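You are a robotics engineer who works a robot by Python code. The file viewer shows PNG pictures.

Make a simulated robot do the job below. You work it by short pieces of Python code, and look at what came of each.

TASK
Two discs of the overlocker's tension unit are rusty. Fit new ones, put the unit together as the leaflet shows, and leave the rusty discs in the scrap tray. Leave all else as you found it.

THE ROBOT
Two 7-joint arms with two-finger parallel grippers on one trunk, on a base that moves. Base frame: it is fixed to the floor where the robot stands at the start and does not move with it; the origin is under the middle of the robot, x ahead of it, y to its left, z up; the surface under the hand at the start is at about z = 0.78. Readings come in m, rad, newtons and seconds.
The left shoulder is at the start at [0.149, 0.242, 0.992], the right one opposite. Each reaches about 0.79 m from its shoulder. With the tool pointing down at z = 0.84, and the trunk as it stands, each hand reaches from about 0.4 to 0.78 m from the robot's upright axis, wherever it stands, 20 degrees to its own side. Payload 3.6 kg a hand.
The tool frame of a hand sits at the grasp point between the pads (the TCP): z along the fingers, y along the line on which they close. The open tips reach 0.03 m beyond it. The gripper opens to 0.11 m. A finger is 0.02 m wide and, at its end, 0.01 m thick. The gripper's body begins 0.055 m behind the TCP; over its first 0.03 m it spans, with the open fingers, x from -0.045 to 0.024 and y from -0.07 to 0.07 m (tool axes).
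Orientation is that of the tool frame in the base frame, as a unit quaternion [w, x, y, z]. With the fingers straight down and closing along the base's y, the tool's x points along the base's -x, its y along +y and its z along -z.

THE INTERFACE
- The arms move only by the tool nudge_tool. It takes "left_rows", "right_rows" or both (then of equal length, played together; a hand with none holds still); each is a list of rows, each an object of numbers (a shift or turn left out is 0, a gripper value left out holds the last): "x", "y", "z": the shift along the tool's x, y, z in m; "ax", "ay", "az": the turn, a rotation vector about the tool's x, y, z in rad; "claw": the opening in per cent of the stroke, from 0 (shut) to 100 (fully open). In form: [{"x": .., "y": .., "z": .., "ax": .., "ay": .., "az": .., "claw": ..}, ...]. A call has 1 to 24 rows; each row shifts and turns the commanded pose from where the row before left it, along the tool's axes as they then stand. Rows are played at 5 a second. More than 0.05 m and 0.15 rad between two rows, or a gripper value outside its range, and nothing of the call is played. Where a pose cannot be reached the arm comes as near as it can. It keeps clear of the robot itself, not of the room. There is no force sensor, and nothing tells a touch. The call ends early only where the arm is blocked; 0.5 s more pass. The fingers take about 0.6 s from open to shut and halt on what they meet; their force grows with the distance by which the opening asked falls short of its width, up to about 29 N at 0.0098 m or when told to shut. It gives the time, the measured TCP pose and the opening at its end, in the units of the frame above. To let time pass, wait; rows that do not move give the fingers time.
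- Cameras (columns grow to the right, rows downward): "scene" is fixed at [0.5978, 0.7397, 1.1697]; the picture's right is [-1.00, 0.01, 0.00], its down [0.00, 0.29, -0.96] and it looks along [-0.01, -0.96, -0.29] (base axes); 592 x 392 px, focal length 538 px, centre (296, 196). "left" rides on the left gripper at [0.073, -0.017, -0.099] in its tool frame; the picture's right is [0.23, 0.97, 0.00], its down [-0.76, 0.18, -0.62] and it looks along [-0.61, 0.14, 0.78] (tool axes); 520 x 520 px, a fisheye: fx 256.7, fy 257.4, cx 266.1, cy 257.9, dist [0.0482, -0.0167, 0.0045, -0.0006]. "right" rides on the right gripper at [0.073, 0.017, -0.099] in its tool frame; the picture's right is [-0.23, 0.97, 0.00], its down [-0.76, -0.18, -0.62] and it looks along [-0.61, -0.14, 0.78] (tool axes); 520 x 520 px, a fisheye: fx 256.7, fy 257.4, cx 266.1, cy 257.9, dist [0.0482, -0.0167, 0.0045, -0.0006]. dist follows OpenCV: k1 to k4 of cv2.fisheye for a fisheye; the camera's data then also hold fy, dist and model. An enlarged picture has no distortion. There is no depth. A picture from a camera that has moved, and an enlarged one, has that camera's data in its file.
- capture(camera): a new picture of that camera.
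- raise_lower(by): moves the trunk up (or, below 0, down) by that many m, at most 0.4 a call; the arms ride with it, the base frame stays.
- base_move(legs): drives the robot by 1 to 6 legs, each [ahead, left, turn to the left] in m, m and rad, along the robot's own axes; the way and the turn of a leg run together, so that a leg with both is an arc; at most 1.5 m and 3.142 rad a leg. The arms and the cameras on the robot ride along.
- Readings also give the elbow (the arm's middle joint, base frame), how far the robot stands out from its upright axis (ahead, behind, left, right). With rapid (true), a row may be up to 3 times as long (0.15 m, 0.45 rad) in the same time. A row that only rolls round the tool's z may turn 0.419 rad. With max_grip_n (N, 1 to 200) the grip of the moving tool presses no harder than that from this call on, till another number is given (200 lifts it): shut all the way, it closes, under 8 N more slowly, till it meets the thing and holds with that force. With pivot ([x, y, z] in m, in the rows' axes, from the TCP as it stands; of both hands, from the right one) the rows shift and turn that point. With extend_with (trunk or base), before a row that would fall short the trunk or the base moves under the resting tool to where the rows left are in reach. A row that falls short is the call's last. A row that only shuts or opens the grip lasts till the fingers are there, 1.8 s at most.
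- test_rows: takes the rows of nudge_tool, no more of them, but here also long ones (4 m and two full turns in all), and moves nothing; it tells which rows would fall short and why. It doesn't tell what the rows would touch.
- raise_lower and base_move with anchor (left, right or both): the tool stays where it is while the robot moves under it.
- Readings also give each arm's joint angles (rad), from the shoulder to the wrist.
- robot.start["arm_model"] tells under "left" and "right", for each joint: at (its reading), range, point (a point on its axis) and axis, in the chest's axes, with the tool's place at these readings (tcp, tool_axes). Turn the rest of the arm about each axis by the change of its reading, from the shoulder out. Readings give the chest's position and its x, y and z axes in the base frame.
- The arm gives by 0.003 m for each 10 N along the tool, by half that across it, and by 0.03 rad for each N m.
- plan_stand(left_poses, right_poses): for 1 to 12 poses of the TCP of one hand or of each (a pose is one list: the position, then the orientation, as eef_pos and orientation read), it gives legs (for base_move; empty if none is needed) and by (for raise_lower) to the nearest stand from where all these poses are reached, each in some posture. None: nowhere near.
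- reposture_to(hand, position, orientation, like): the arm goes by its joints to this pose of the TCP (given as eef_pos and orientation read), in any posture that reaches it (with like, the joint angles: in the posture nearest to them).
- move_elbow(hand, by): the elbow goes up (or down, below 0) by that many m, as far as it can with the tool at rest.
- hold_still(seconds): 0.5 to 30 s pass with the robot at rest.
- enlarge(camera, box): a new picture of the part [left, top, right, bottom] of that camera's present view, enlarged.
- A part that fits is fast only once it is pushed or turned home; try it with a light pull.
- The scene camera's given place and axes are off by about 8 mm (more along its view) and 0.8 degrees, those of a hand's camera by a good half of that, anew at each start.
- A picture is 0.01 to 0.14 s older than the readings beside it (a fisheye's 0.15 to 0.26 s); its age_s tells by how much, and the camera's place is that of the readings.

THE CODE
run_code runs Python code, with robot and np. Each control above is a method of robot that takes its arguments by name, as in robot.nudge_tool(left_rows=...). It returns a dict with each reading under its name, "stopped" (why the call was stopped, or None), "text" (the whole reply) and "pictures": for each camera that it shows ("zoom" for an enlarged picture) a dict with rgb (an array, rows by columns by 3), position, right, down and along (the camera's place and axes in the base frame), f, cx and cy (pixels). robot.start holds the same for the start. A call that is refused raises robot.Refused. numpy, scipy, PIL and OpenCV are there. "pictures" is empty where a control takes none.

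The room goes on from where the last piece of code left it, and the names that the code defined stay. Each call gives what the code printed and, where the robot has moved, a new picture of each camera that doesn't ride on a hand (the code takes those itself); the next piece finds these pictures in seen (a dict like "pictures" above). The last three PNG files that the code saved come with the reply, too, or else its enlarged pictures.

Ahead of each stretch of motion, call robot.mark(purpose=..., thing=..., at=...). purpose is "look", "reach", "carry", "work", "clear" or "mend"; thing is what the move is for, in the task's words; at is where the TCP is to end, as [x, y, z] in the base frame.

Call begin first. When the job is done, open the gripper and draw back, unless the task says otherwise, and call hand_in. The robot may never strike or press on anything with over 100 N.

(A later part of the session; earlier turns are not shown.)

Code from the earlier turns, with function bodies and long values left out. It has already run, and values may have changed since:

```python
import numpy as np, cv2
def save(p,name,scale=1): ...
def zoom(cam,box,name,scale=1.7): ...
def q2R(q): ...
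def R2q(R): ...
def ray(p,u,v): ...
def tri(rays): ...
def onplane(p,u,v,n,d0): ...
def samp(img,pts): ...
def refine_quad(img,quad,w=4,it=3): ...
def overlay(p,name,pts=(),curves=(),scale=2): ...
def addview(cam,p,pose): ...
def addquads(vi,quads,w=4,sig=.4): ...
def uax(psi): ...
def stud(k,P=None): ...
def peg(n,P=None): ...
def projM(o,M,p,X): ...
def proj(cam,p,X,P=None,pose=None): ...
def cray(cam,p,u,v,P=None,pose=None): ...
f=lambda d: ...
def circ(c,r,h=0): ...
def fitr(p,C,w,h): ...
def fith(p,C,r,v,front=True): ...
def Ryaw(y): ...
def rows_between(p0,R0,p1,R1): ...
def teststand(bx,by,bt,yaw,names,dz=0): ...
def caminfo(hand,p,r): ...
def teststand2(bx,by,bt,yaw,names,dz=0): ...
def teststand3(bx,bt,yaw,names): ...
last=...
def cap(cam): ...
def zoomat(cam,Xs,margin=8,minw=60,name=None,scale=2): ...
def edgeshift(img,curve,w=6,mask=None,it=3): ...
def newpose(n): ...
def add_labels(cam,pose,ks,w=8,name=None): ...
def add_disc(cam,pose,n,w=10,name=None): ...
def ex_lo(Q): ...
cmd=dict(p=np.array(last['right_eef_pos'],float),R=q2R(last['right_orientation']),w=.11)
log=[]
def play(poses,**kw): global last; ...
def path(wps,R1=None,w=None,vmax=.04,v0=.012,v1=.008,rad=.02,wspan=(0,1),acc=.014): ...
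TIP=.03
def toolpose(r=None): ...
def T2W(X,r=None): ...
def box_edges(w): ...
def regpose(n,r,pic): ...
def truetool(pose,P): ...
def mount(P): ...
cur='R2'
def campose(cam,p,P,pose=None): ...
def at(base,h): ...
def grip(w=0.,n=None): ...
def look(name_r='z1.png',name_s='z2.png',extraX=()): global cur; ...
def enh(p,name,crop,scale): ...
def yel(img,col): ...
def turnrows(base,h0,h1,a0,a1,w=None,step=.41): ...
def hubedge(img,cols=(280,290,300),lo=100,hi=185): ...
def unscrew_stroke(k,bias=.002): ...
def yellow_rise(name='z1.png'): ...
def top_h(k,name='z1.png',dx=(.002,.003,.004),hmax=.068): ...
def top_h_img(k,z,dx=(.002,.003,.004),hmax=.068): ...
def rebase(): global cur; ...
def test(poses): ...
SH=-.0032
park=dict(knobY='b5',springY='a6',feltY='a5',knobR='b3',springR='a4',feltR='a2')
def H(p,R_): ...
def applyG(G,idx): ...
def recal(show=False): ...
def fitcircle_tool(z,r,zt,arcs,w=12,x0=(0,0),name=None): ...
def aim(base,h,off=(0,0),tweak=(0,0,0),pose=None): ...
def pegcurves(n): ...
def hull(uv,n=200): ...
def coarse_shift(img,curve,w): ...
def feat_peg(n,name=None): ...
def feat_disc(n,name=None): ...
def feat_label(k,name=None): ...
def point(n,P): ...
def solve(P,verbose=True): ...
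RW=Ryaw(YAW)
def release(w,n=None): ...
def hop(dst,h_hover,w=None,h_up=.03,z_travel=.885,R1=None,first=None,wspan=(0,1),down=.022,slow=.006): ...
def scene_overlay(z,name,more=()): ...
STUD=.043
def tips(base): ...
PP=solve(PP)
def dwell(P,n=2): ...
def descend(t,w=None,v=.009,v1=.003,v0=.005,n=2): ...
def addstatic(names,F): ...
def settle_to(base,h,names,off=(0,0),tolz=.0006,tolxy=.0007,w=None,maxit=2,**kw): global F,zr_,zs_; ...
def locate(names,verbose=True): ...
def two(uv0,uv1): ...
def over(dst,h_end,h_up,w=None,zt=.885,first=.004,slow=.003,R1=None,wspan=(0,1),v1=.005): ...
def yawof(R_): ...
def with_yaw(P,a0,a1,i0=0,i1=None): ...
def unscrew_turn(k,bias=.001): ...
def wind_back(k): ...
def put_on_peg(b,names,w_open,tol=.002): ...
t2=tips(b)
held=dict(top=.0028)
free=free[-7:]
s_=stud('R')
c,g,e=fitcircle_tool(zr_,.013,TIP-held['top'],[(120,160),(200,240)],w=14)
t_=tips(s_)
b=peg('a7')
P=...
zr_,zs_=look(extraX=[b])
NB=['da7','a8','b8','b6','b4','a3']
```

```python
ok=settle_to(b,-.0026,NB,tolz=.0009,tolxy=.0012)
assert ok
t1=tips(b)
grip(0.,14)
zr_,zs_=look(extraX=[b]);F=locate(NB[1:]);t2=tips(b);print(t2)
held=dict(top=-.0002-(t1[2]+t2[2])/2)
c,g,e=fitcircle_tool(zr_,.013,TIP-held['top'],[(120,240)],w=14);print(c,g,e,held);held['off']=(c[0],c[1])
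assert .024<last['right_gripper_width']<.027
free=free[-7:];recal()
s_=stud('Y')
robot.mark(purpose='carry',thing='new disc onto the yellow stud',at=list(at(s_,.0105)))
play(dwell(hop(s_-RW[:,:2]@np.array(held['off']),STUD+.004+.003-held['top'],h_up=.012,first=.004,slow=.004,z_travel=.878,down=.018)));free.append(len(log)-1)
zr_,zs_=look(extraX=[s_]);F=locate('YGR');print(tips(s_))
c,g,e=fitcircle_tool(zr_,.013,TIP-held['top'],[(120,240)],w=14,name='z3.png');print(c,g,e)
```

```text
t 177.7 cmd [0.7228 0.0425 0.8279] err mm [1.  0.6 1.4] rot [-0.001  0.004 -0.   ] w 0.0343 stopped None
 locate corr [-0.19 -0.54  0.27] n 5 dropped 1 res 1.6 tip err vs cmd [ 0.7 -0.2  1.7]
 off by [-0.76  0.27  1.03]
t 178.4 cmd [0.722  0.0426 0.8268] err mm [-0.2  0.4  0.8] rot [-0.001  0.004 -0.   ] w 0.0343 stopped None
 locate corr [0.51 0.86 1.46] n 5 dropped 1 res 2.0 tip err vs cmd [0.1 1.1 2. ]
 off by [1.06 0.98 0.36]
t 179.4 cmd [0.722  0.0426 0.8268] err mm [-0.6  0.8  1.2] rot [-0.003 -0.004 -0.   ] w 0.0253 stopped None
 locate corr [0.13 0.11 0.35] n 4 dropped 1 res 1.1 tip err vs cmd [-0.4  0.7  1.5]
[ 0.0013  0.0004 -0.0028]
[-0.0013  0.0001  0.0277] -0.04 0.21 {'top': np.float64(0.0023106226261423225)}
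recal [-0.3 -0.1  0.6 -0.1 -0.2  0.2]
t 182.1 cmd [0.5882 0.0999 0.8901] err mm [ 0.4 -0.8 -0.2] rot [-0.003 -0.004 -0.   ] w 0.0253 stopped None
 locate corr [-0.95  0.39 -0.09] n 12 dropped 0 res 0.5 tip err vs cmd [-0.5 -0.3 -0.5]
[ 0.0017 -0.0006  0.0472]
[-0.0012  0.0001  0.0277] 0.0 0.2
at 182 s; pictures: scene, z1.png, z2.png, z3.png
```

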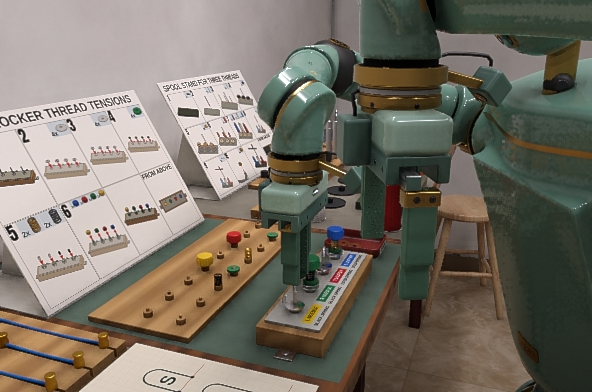

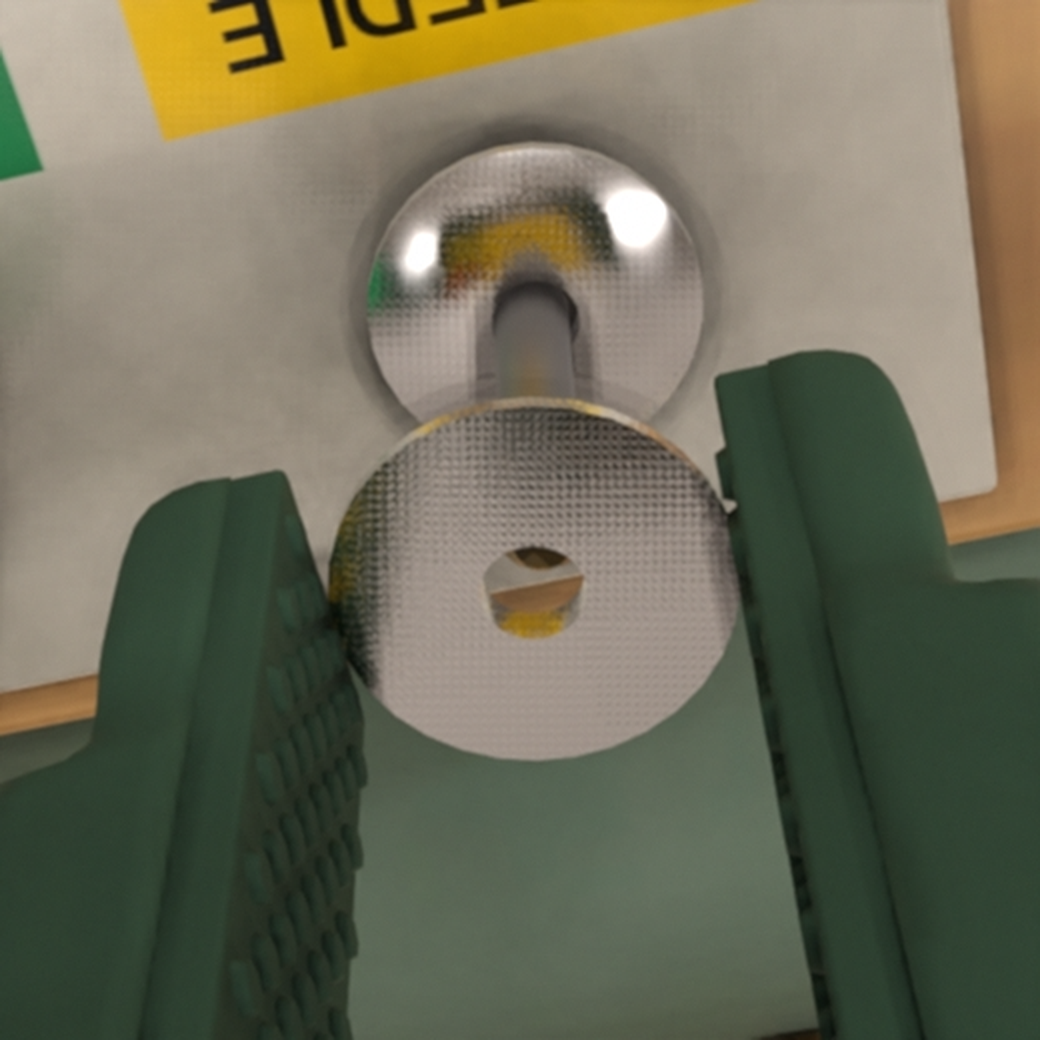

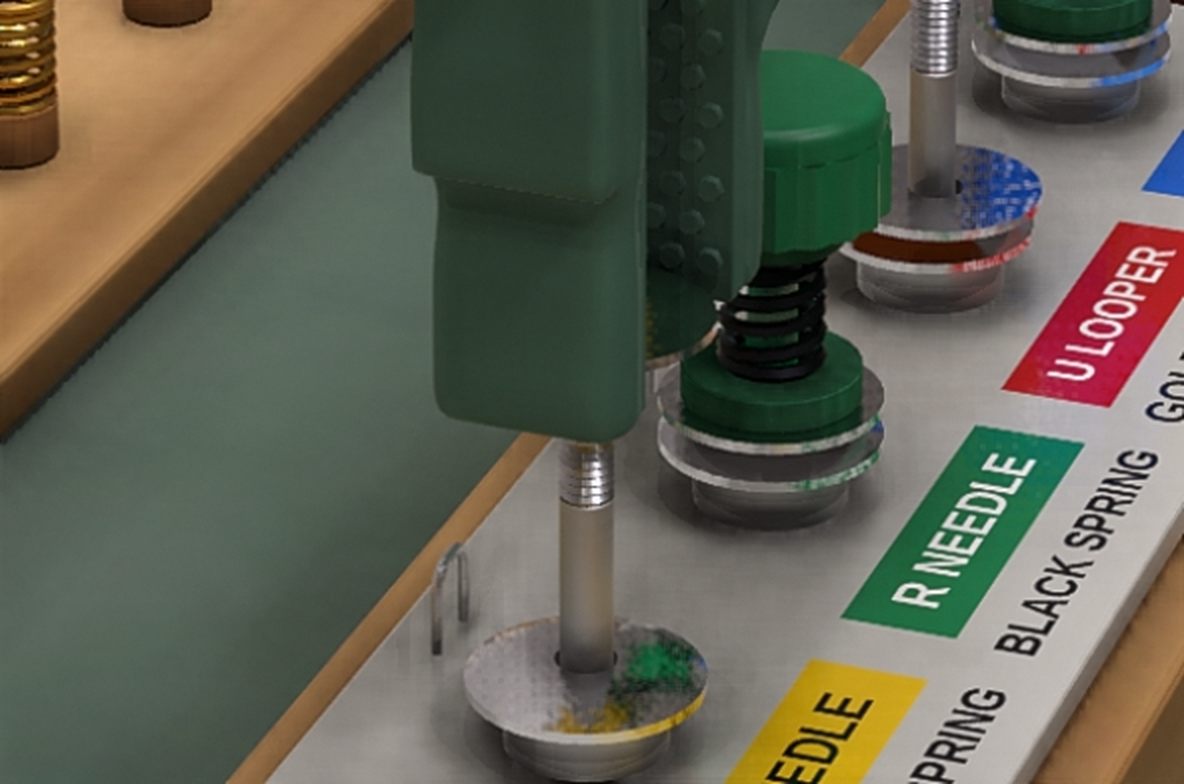

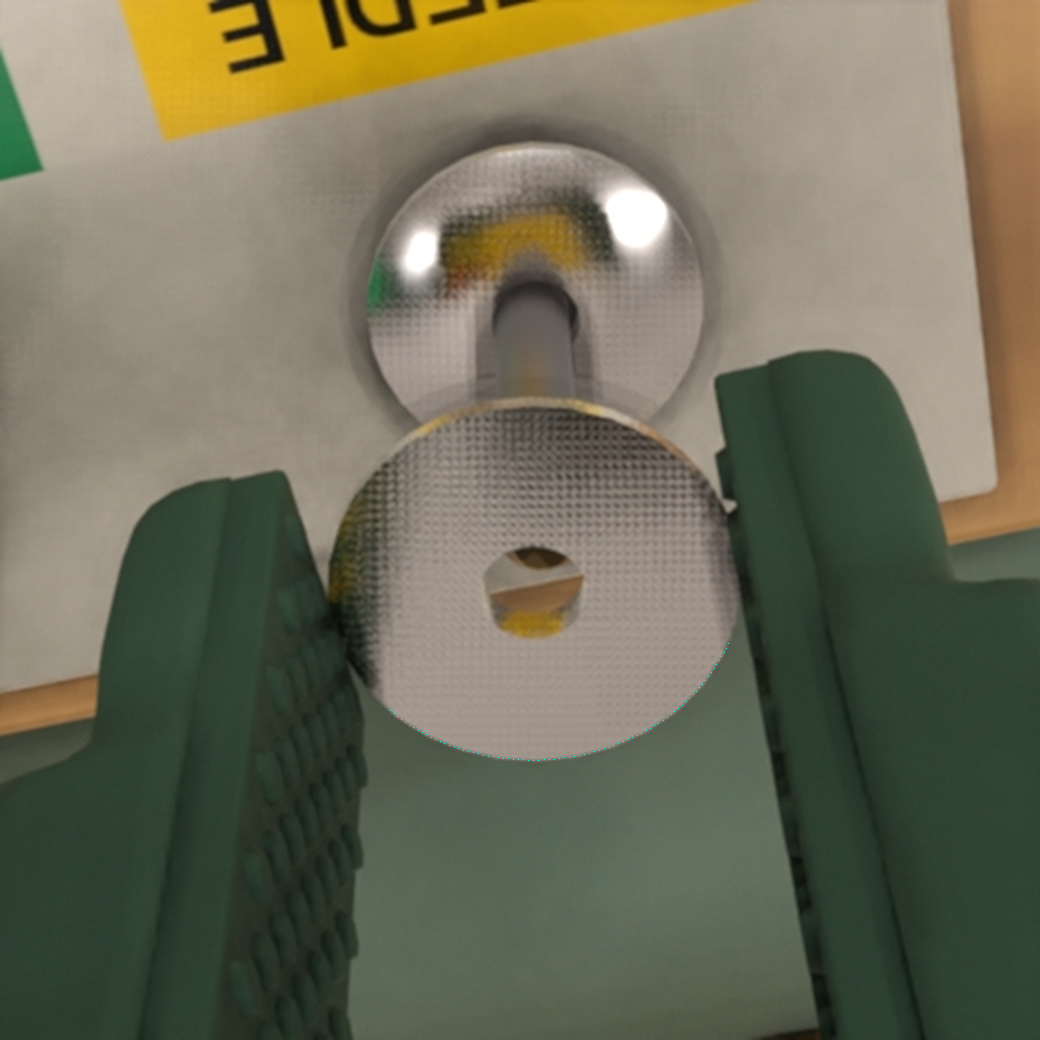

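```python
def aim(base,h,off=(0,0),gain=.65):
    pt,Rt=truetool(cur,PP);v=np.array([off[0],off[1],TIP])
    e=(pt+Rt@v)-(cmd['p']+cmd['R']@v)
    return np.asarray(base)+[0,0,h]-e*[gain,gain,.8]-RW@v
held['off']=(-.0012,.0001)
descend(aim(s_,.039-held['top'],held['off']),v=.004,v0=.002,v1=.003,n=1)
zr_,zs_=look(extraX=[s_]);F=locate('YGR');print(tips(s_))
c,g,e=fitcircle_tool(zr_,.013,TIP-held['top'],[(120,160),(200,240)],w=14);print(c,g,e)
```

```text
t 183.3 cmd [0.5886 0.1    0.8795] err mm [ 1.1  0.4 -0. ] rot [-0.003 -0.004 -0.   ] w 0.0253 stopped None
 locate corr [-1.27 -0.33  0.53] n 12 dropped 0 res 0.8 tip err vs cmd [-0.5 -0.2  0.3]
[ 0.0014 -0.0002  0.0374]
[-0.0019  0.0001  0.0277] -0.23 0.18
at 183 s; pictures: scene, z1.png, z2.png
```

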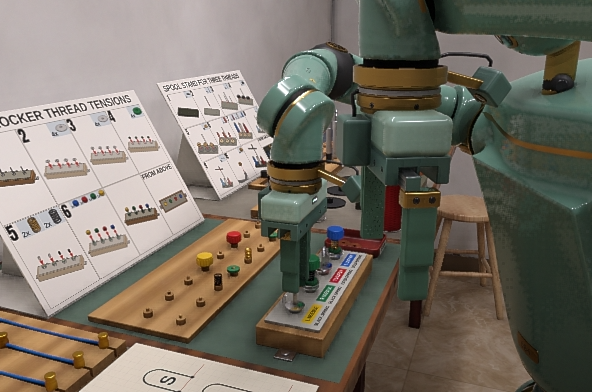

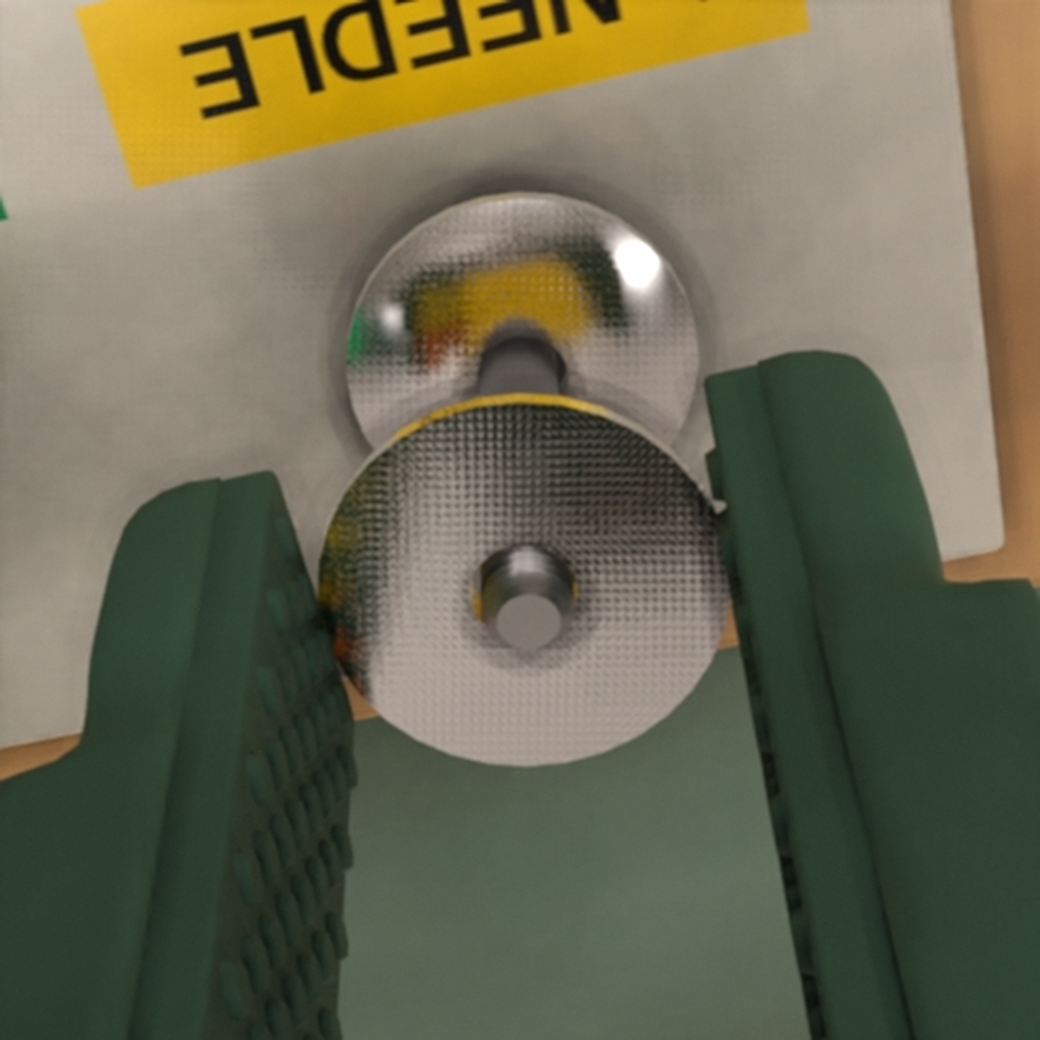

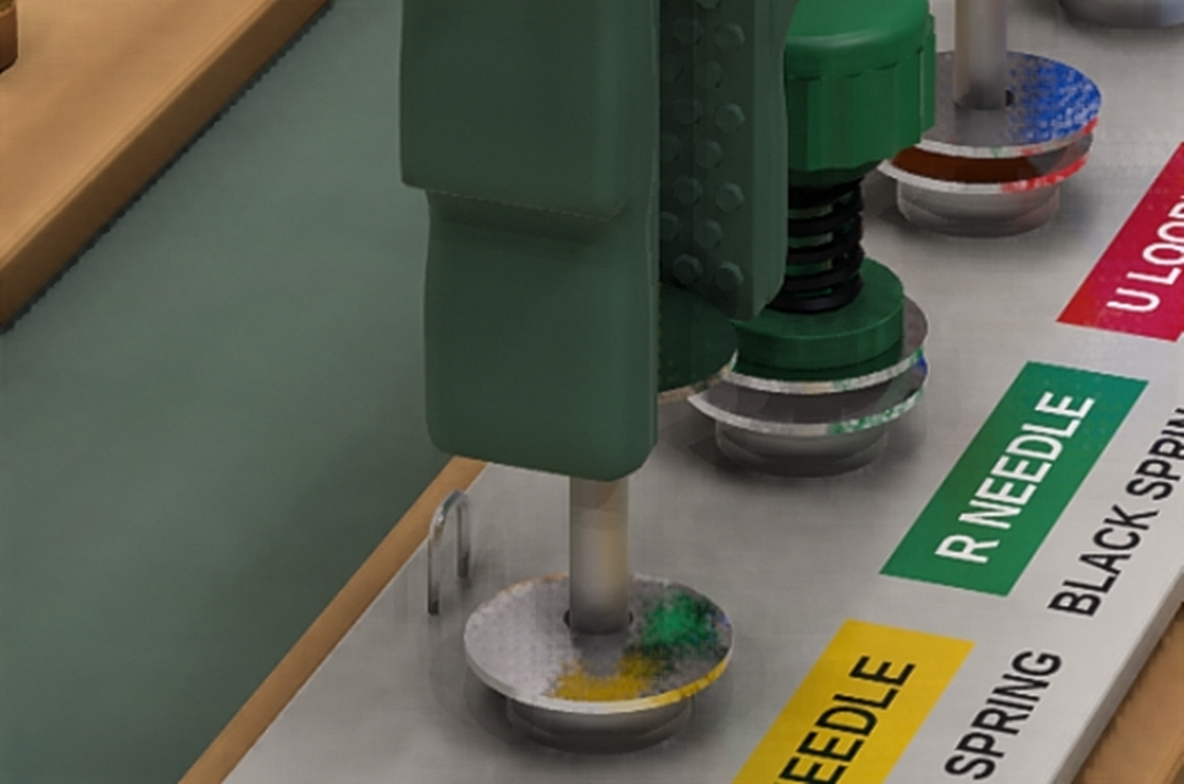

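```python
descend(aim(s_,.0134-held['top'],(-.0013,.0001)),v=.008,v0=.004,v1=.003,n=1)
zr_,zs_=look(extraX=[s_]);F=locate('YG');t_=tips(s_);print(t_)
assert t_[2]<.0128
robot.mark(purpose='clear',thing='new disc on the yellow stud',at=list(cmd['p']+[0,0,.04]))
release(.034)
def leave_stud(s_,b,h,w,R1=None):
    mid=(s_+b)/2;mid[2]=s_[2]
    up=cmd['p'].copy();up[2]=max(up[2]+.012,at(s_,.05)[2])
    return path([up,at(s_,.068),at(mid,.066),at(b,h+.035),at(b,h)],RW if R1 is None else R1,w,v0=.006,v1=.004,acc=.008,rad=.025,wspan=(.3,.7))
def part_on(b,r,h,arcs=((120,240),),w=16):
    """world centre of a parked round part, from its top edge in the hand picture"""
    pt,Rt=truetool(cur,PP);c0=Rt.T@(b+[0,0,h]-pt)
    c,g,e=fitcircle_tool(zr_,r,c0[2],arcs,w=w,x0=c0[:2],name='z1.png');X=pt+Rt@c;X[2]=b[2]
    print(' part off peg (tool axes)',np.round(1000*RW[:,:2].T@(X-b),2),g,e);return X
b=peg(park['feltY'])
robot.mark(purpose='reach',thing='felt washer of the yellow stud',at=list(at(b,SH+.0016)))
play(dwell(leave_stud(s_,b,.007,.030)));free.append(len(log)-1)
zr_,zs_=look(extraX=[b]);NB=['a7','a8','b7','b4','a3','b6'];F=locate(NB);print(tips(b))
X=part_on(b,.0105,SH+.004)
_=zoomat('scene',[stud('Y')+[0,0,.05],stud('Y')],name='z3.png')
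```

```text
t 184.7 cmd [0.5885 0.1    0.8533] err mm [ 0.2 -0.5 -0.8] rot [-0.003 -0.006 -0.   ] w 0.0253 stopped None
 locate corr [-0.63  0.67  1.49] n 8 dropped 0 res 0.7 tip err vs cmd [-0.5  0.1  0.6]
[0.0016 0.0001 0.0114]
t 185.3 cmd [0.5885 0.1    0.8533] err mm [ 0.2 -0.1 -1.2] rot [-0.005 -0.005 -0.   ] w 0.0343 stopped None
t 188.2 cmd [ 0.685  -0.0545  0.8381] err mm [ 0.  -0.1 -3.5] rot [-0.005  0.005 -0.   ] w 0.0309 stopped None
 locate corr [0.27 0.69 0.86] n 5 dropped 1 res 0.9 tip err vs cmd [ 0.2  0.6 -2.5]
[-0.      0.0006  0.0045]
 part off peg (tool axes) [-0.9   0.11] -0.05 0.23
at 188 s; pictures: scene, z2.png, z1.png, z3.png
```

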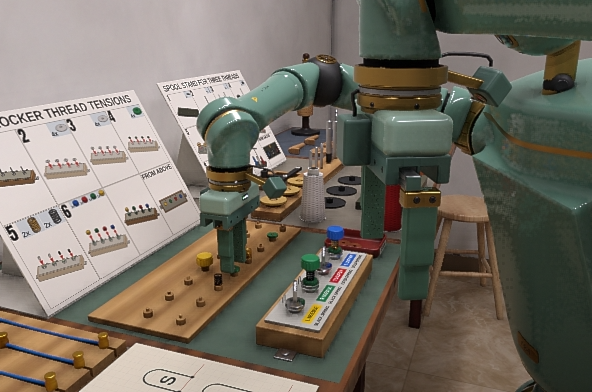

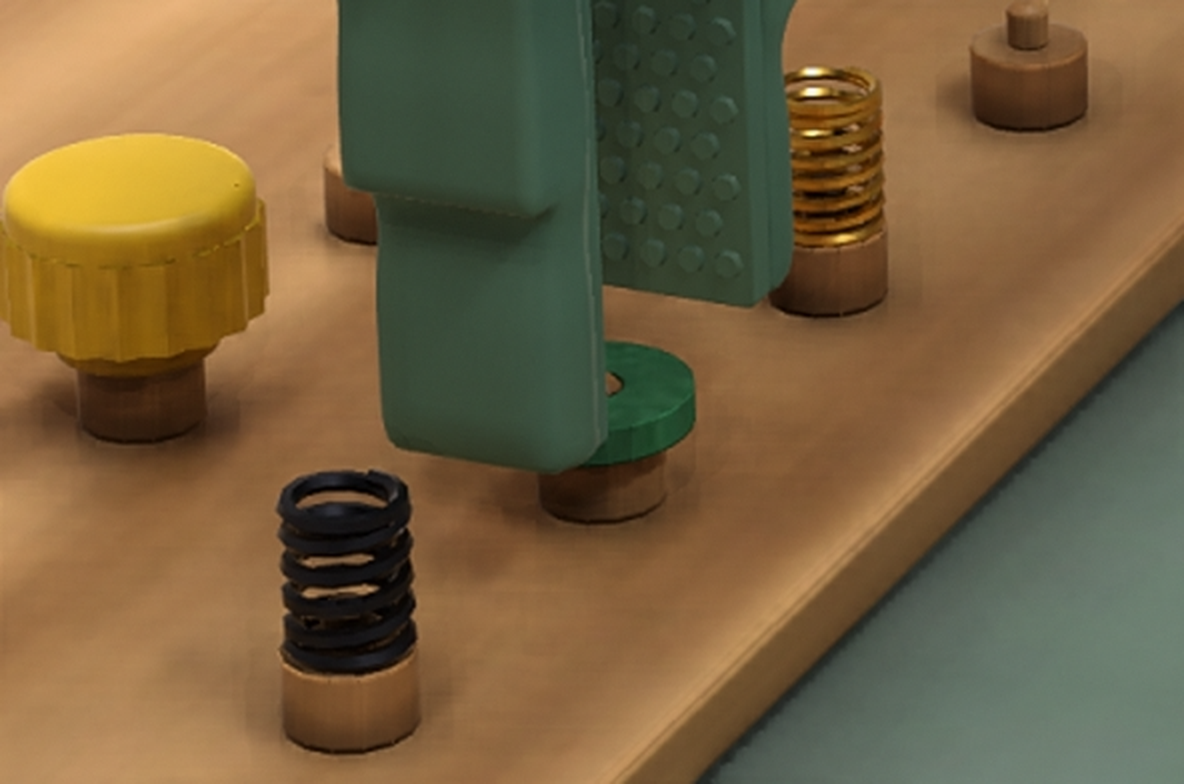

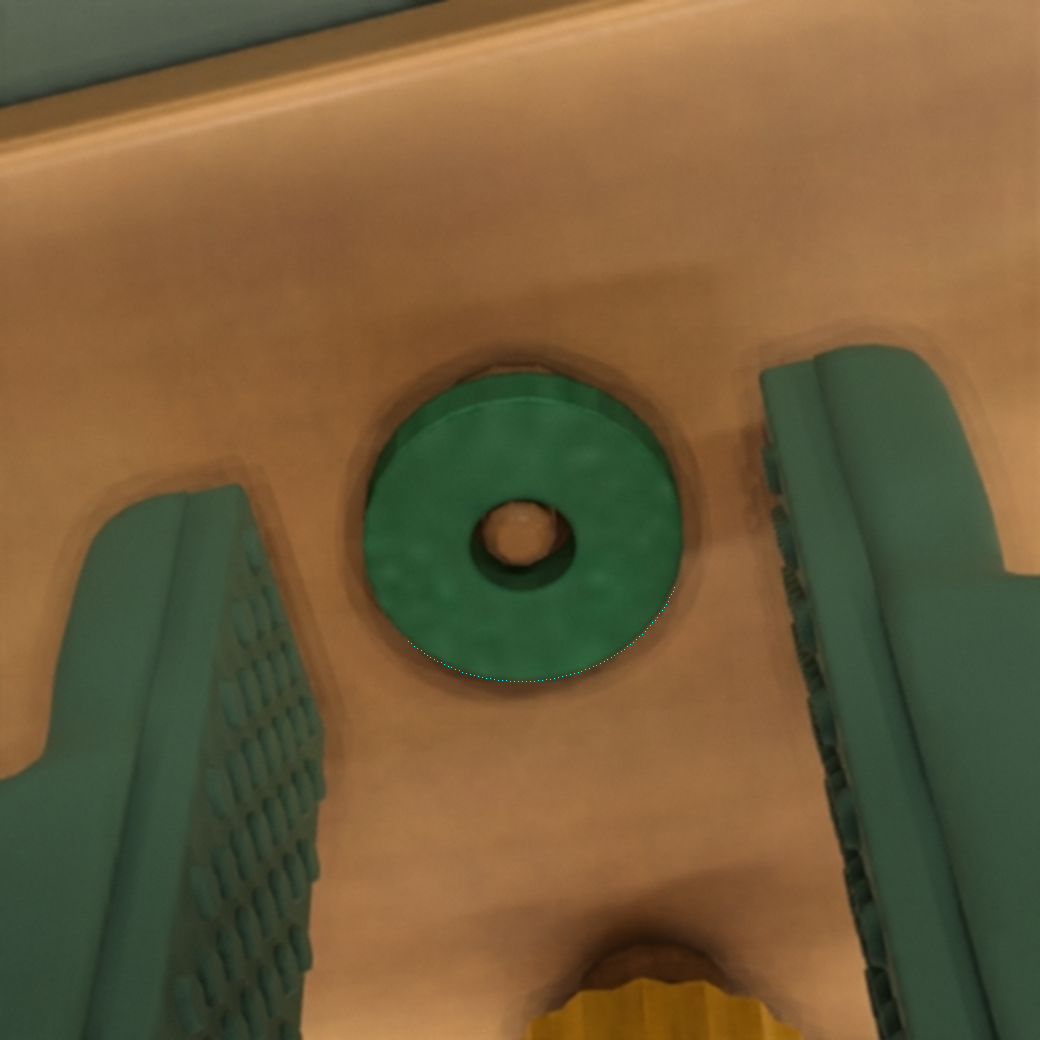

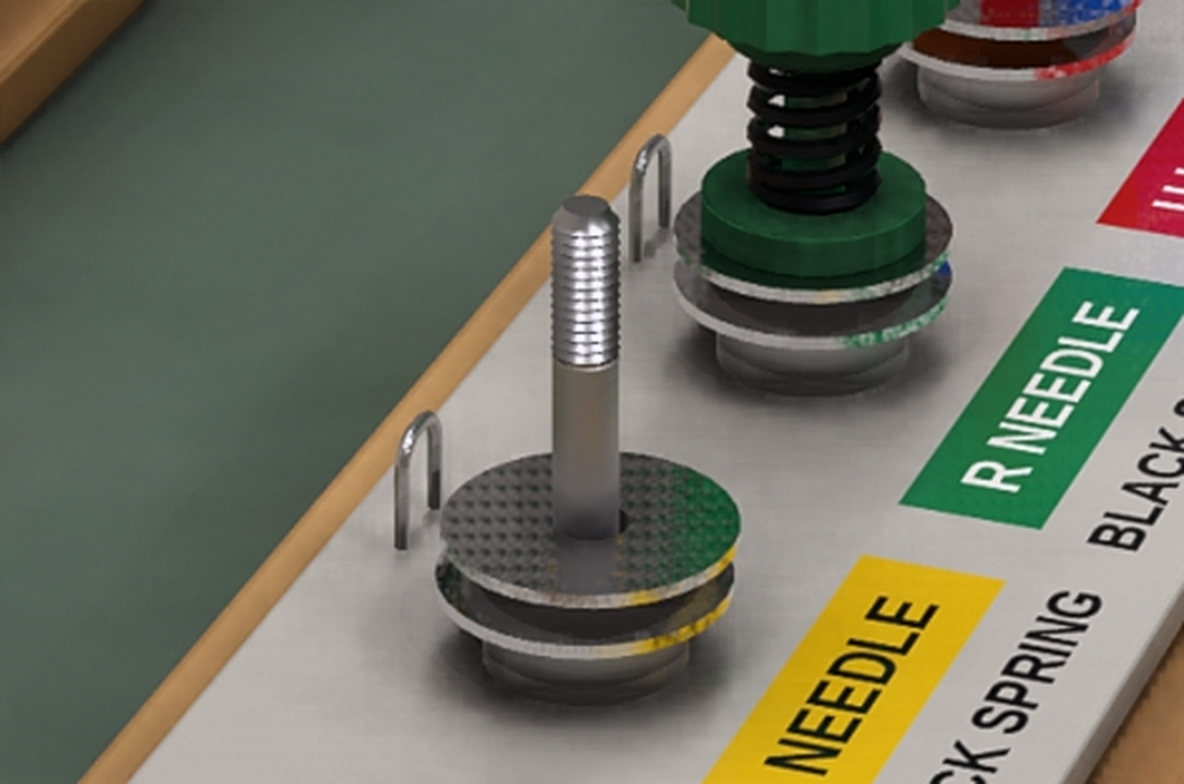

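```python
def pick_felt(b,X,NB):
    global zr_,zs_,F
    ok=settle_to(X,SH+.0016,NB,tolz=.0008,tolxy=.0013);assert ok
    t1=tips(b)
    grip(0.,12)
    zr_,zs_=look(extraX=[b]);F=locate(NB);t2=tips(b);print(t2)
    assert .019<last['right_gripper_width']<.022
    held.clear();held['dz']=(t1[2]+t2[2])/2-SH
    c,g,e=fitcircle_tool(zr_,.0105,TIP+held['dz']-.004,[(120,240)],w=16);print(c,g,e,held);held['off']=(c[0],c[1])
def to_stud(k,h,h_up=.012):
    global zr_,zs_,F
    s_=stud(k);del free[:-8];recal()
    play(dwell(over(s_-RW[:,:2]@np.array(held['off']),h,h_up,zt=max(.882,s_[2]+h+.016),v1=.003,slow=.005)));free.append(len(log)-1)
    zr_,zs_=look(extraX=[s_]);F=locate('YGR' if k=='Y' else 'RGB');print('part off axis',np.round(1000*(tips(s_)+[*held['off'],0]),2))
pick_felt(b,X,NB)
robot.mark(purpose='carry',thing='felt washer onto the yellow stud',at=list(at(stud('Y'),.015)))
to_stud('Y',STUD+.004+held['dz'])
c,g,e=fitcircle_tool(zr_,.0105,TIP+held['dz']-.004,[(120,240)],w=14,name='z1.png');print(c,g,e)
_=zoomat('scene',[stud('R')+[0,0,.05],stud('R')],name='z3.png')
```

```text
t 189.1 cmd [ 0.6857 -0.0551  0.8316] err mm [ 0.7  0.1 -1.2] rot [-0.005  0.005 -0.   ] w 0.0309 stopped None
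 locate corr [-0.17  0.09  0.39] n 5 dropped 1 res 0.9 tip err vs cmd [ 0.5 -0.1 -0.8]
 off by [-0.48 -0.34  1.22]
t 189.8 cmd [ 0.6855 -0.0546  0.8302] err mm [ 1.5 -0.7 -1.1] rot [-0.005  0.005 -0.   ] w 0.0309 stopped None
 locate corr [-1.06  0.57  0.98] n 5 dropped 1 res 0.8 tip err vs cmd [ 0.3 -0.3  0.1]
 off by [-0.09 -0.23  0.7 ]
t 191.0 cmd [ 0.6855 -0.0546  0.8302] err mm [ 1.4  0.8 -0.8] rot [ 0.     0.002 -0.   ] w 0.0202 stopped None
 locate corr [-0.68 -0.52  0.53] n 5 dropped 1 res 1.3 tip err vs cmd [ 0.5  0.1 -0.4]
[-0.001   0.0004 -0.0014]
[-0.0008  0.      0.0281] -0.02 0.22 {'dz': np.float64(0.0020597143993023787)}
recal [-0.4  1.  -0.2  0.1 -0.2 -0.5]
t 193.9 cmd [0.5887 0.0998 0.8915] err mm [-0.7  0.6 -0.4] rot [-0. -0. -0.] w 0.0202 stopped None
 locate corr [ 0.44 -0.26  0.24] n 12 dropped 0 res 0.6 tip err vs cmd [-0.1  0.3 -0.6]
part off axis [ 0.18  0.23 48.49]
[-0.0008 -0.      0.0281] -0.05 0.2
at 194 s; pictures: scene, z2.png, z1.png, z3.png
```

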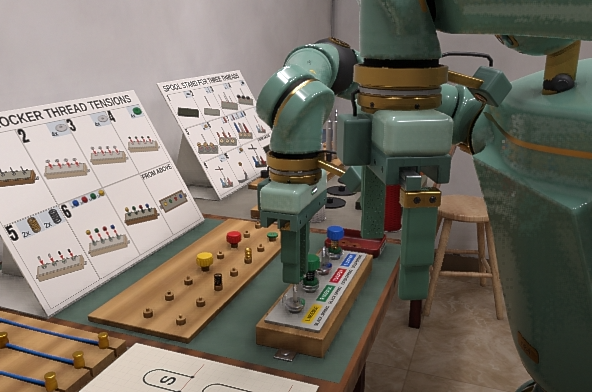

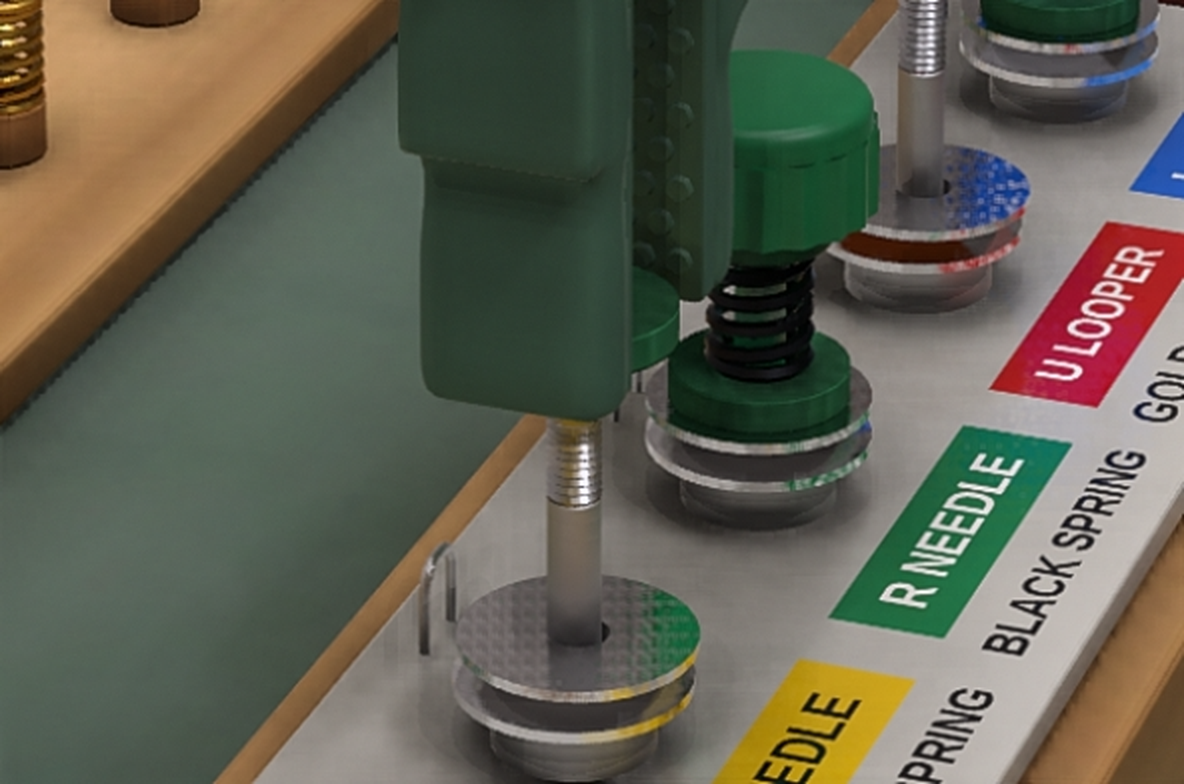

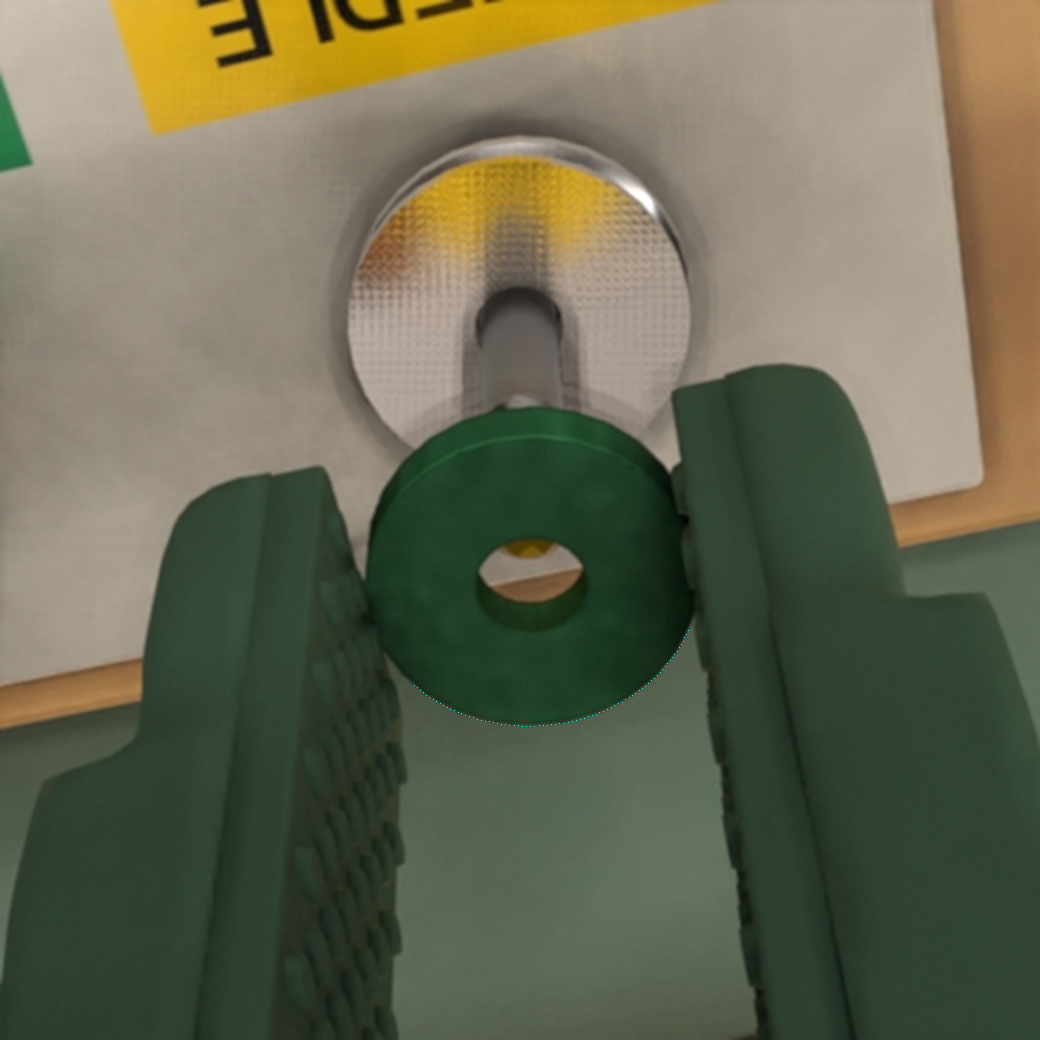

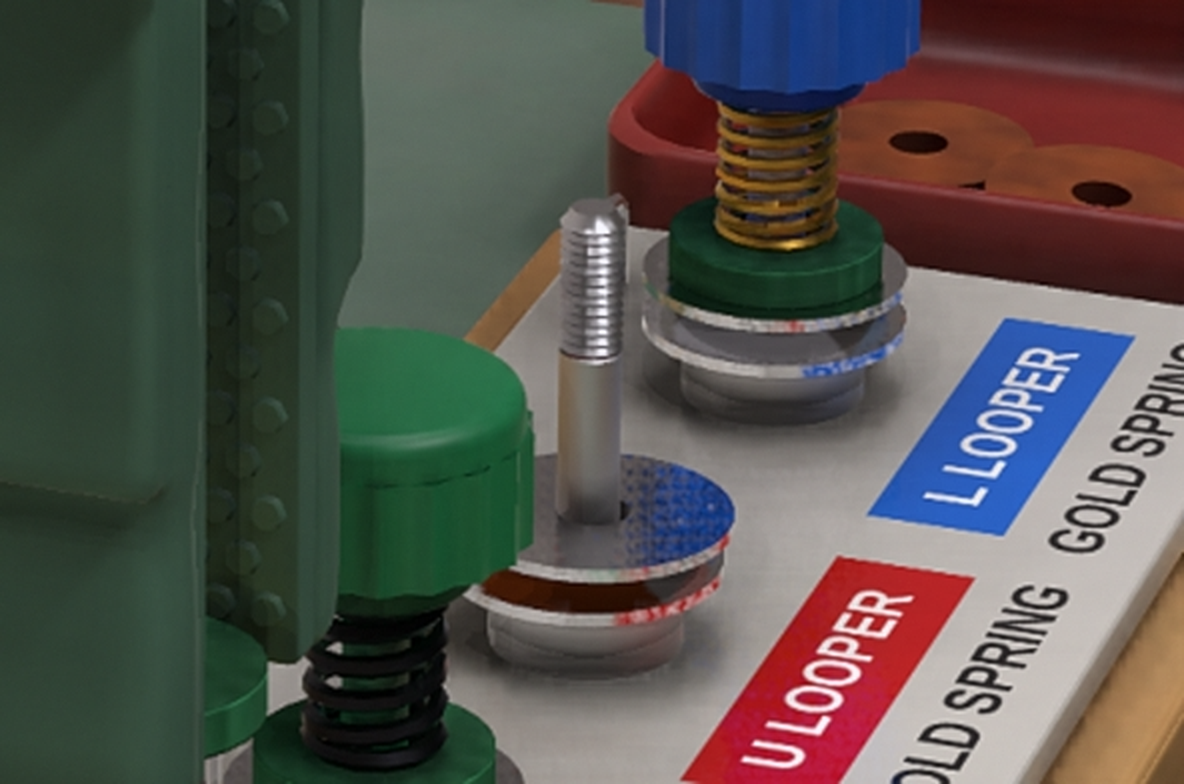

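```python
def thread_on(k,h_enter,h_seat):
    """slowly over the stud's tip, then down to the seat; heights of the tips"""
    global zr_,zs_,F
    s_=stud(k);t1=aim(s_,h_enter,held['off']);t2=aim(s_,h_seat,held['off'])
    sv=dict(cmd);P1=path([t1],RW,None,v0=.002,v1=.005,acc=.002,vmax=.004);cmd['p']=t1
    P2=path([t2],RW,None,v0=.006,v1=.003,acc=.003,vmax=.009);cmd.update(sv)
    play(dwell(P1+P2,1))
    zr_,zs_=look(extraX=[s_]);F=locate('YG' if k=='Y' else 'RGB');t_=tips(s_);print('tips',t_,'seat',h_seat);return t_
t_=thread_on('Y',.038+held['dz'],.0134+held['dz'])
```

```text
t 195.8 cmd [0.5887 0.0996 0.8584] err mm [-0.6  1.  -0.7] rot [ 0.     0.    -0.002] w 0.0202 stopped None
 locate corr [ 0.41 -0.72  1.42] n 8 dropped 0 res 0.5 tip err vs cmd [-0.1  0.2  0.8]
tips [ 0.0008 -0.      0.0167] seat 0.015459714399302379
at 196 s; pictures: scene, z1.png, z2.png
```

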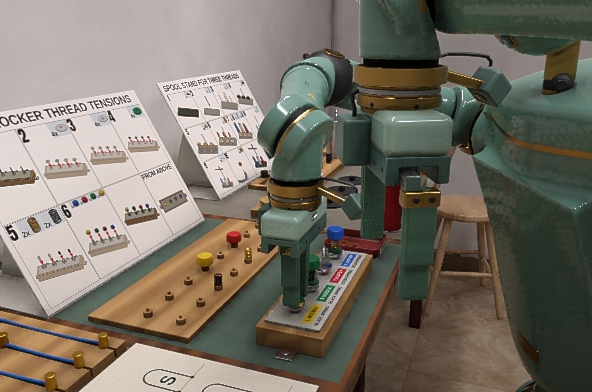

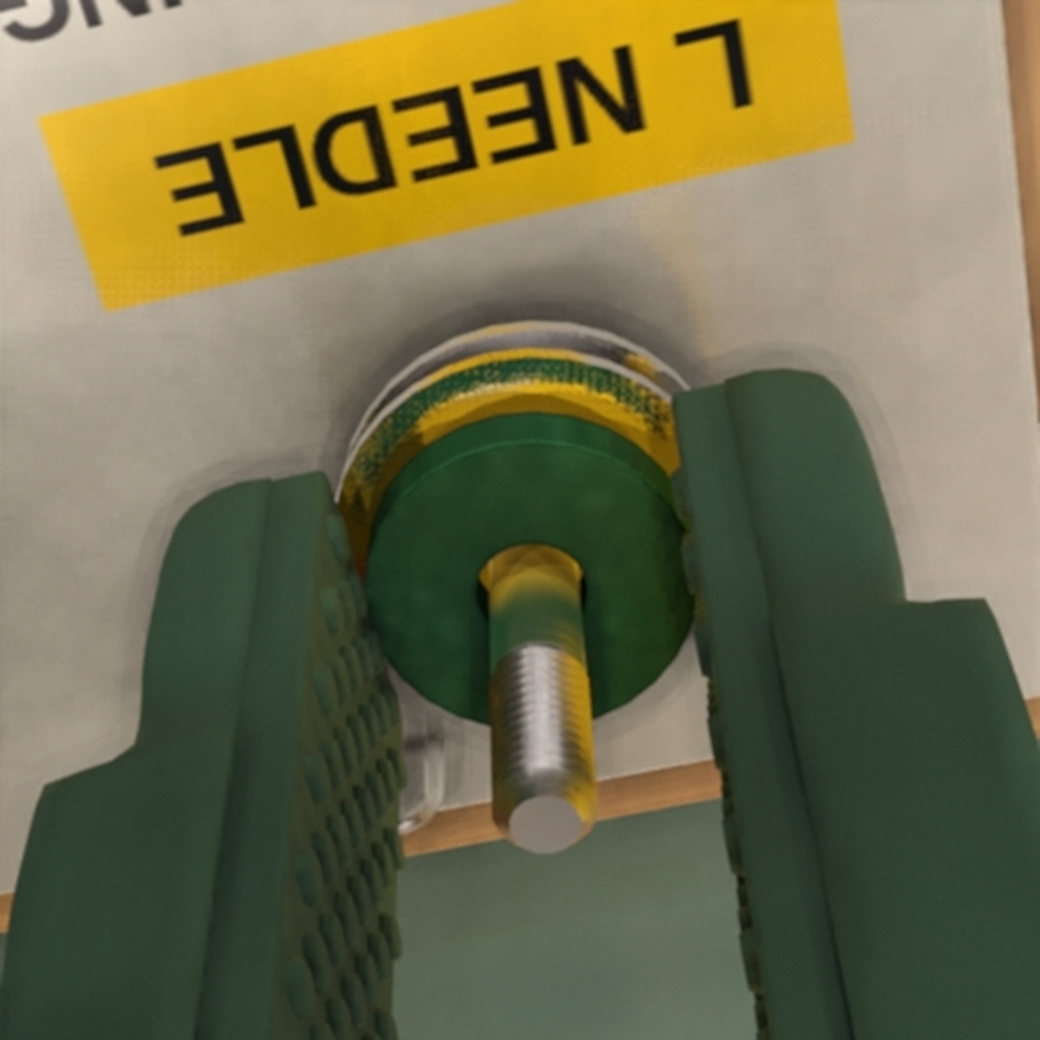

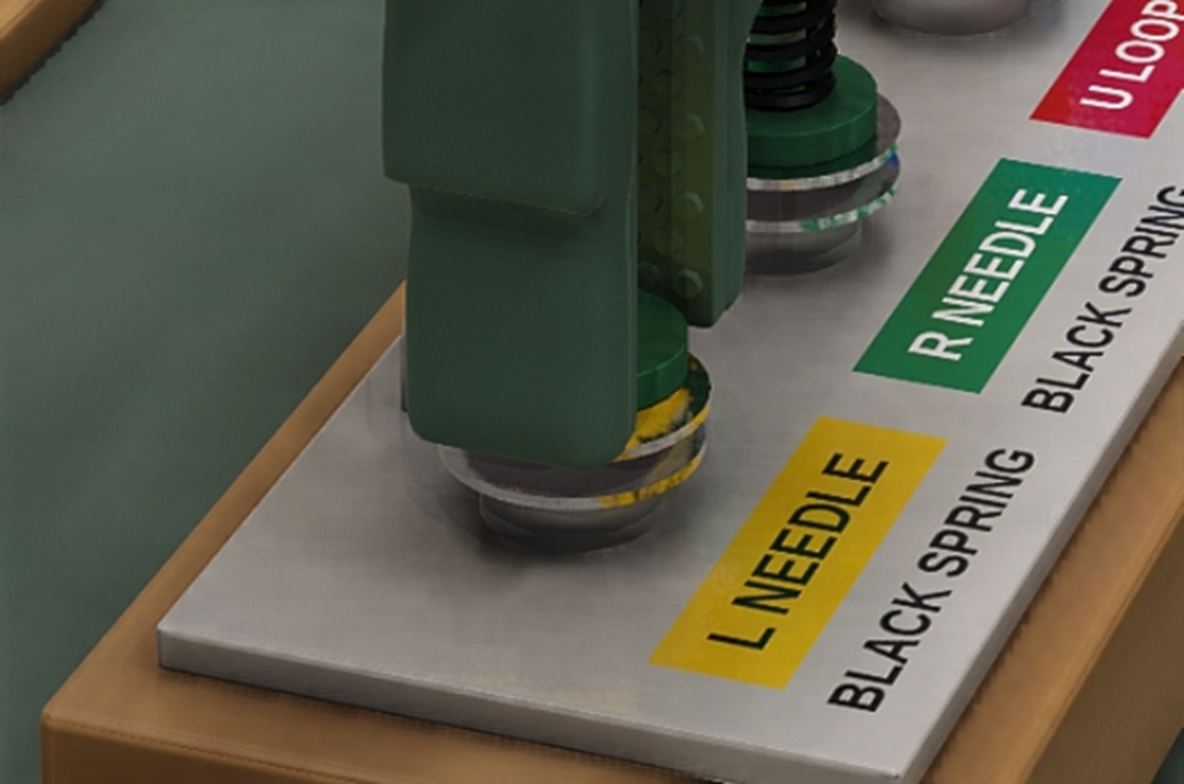

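```python
robot.mark(purpose='clear',thing='felt washer on the yellow stud',at=list(cmd['p']+[0,0,.04]))
t=cmd['p']-[0,0,.0008];play([(t,RW,None),(t,RW,.029)])
b=peg(park['feltR'])
robot.mark(purpose='reach',thing='felt washer of the red stud',at=list(at(b,SH+.0016)))
play(dwell(leave_stud(stud('Y'),b,.007,.030)));free.append(len(log)-1)
zr_,zs_=look(extraX=[b]);NB=['a3','a1','b1','b2','a5'];F=locate(NB);print(tips(b))
X=part_on(b,.0105,SH+.004)
_=zoomat('scene',[stud('Y')+[0,0,.05],stud('Y')],name='z3.png')
```

```text
t 196.5 cmd [0.5887 0.0996 0.8576] err mm [ 0.3  1.2 -1.2] rot [-0.002  0.002  0.002] w 0.0292 stopped None
t 200.1 cmd [ 0.6284 -0.1998  0.8381] err mm [-1.5 -0.7 -1.1] rot [-0.002  0.    -0.   ] w 0.0292 stopped None
 locate corr [1.26 0.76 1.38] n 4 dropped 1 res 0.6 tip err vs cmd [0.1 0.4 0.4]
[0.     0.0004 0.0074]
 part off peg (tool axes) [ 0.   -1.14] -0.11 0.23
at 200 s; pictures: scene, z2.png, z1.png, z3.png
```

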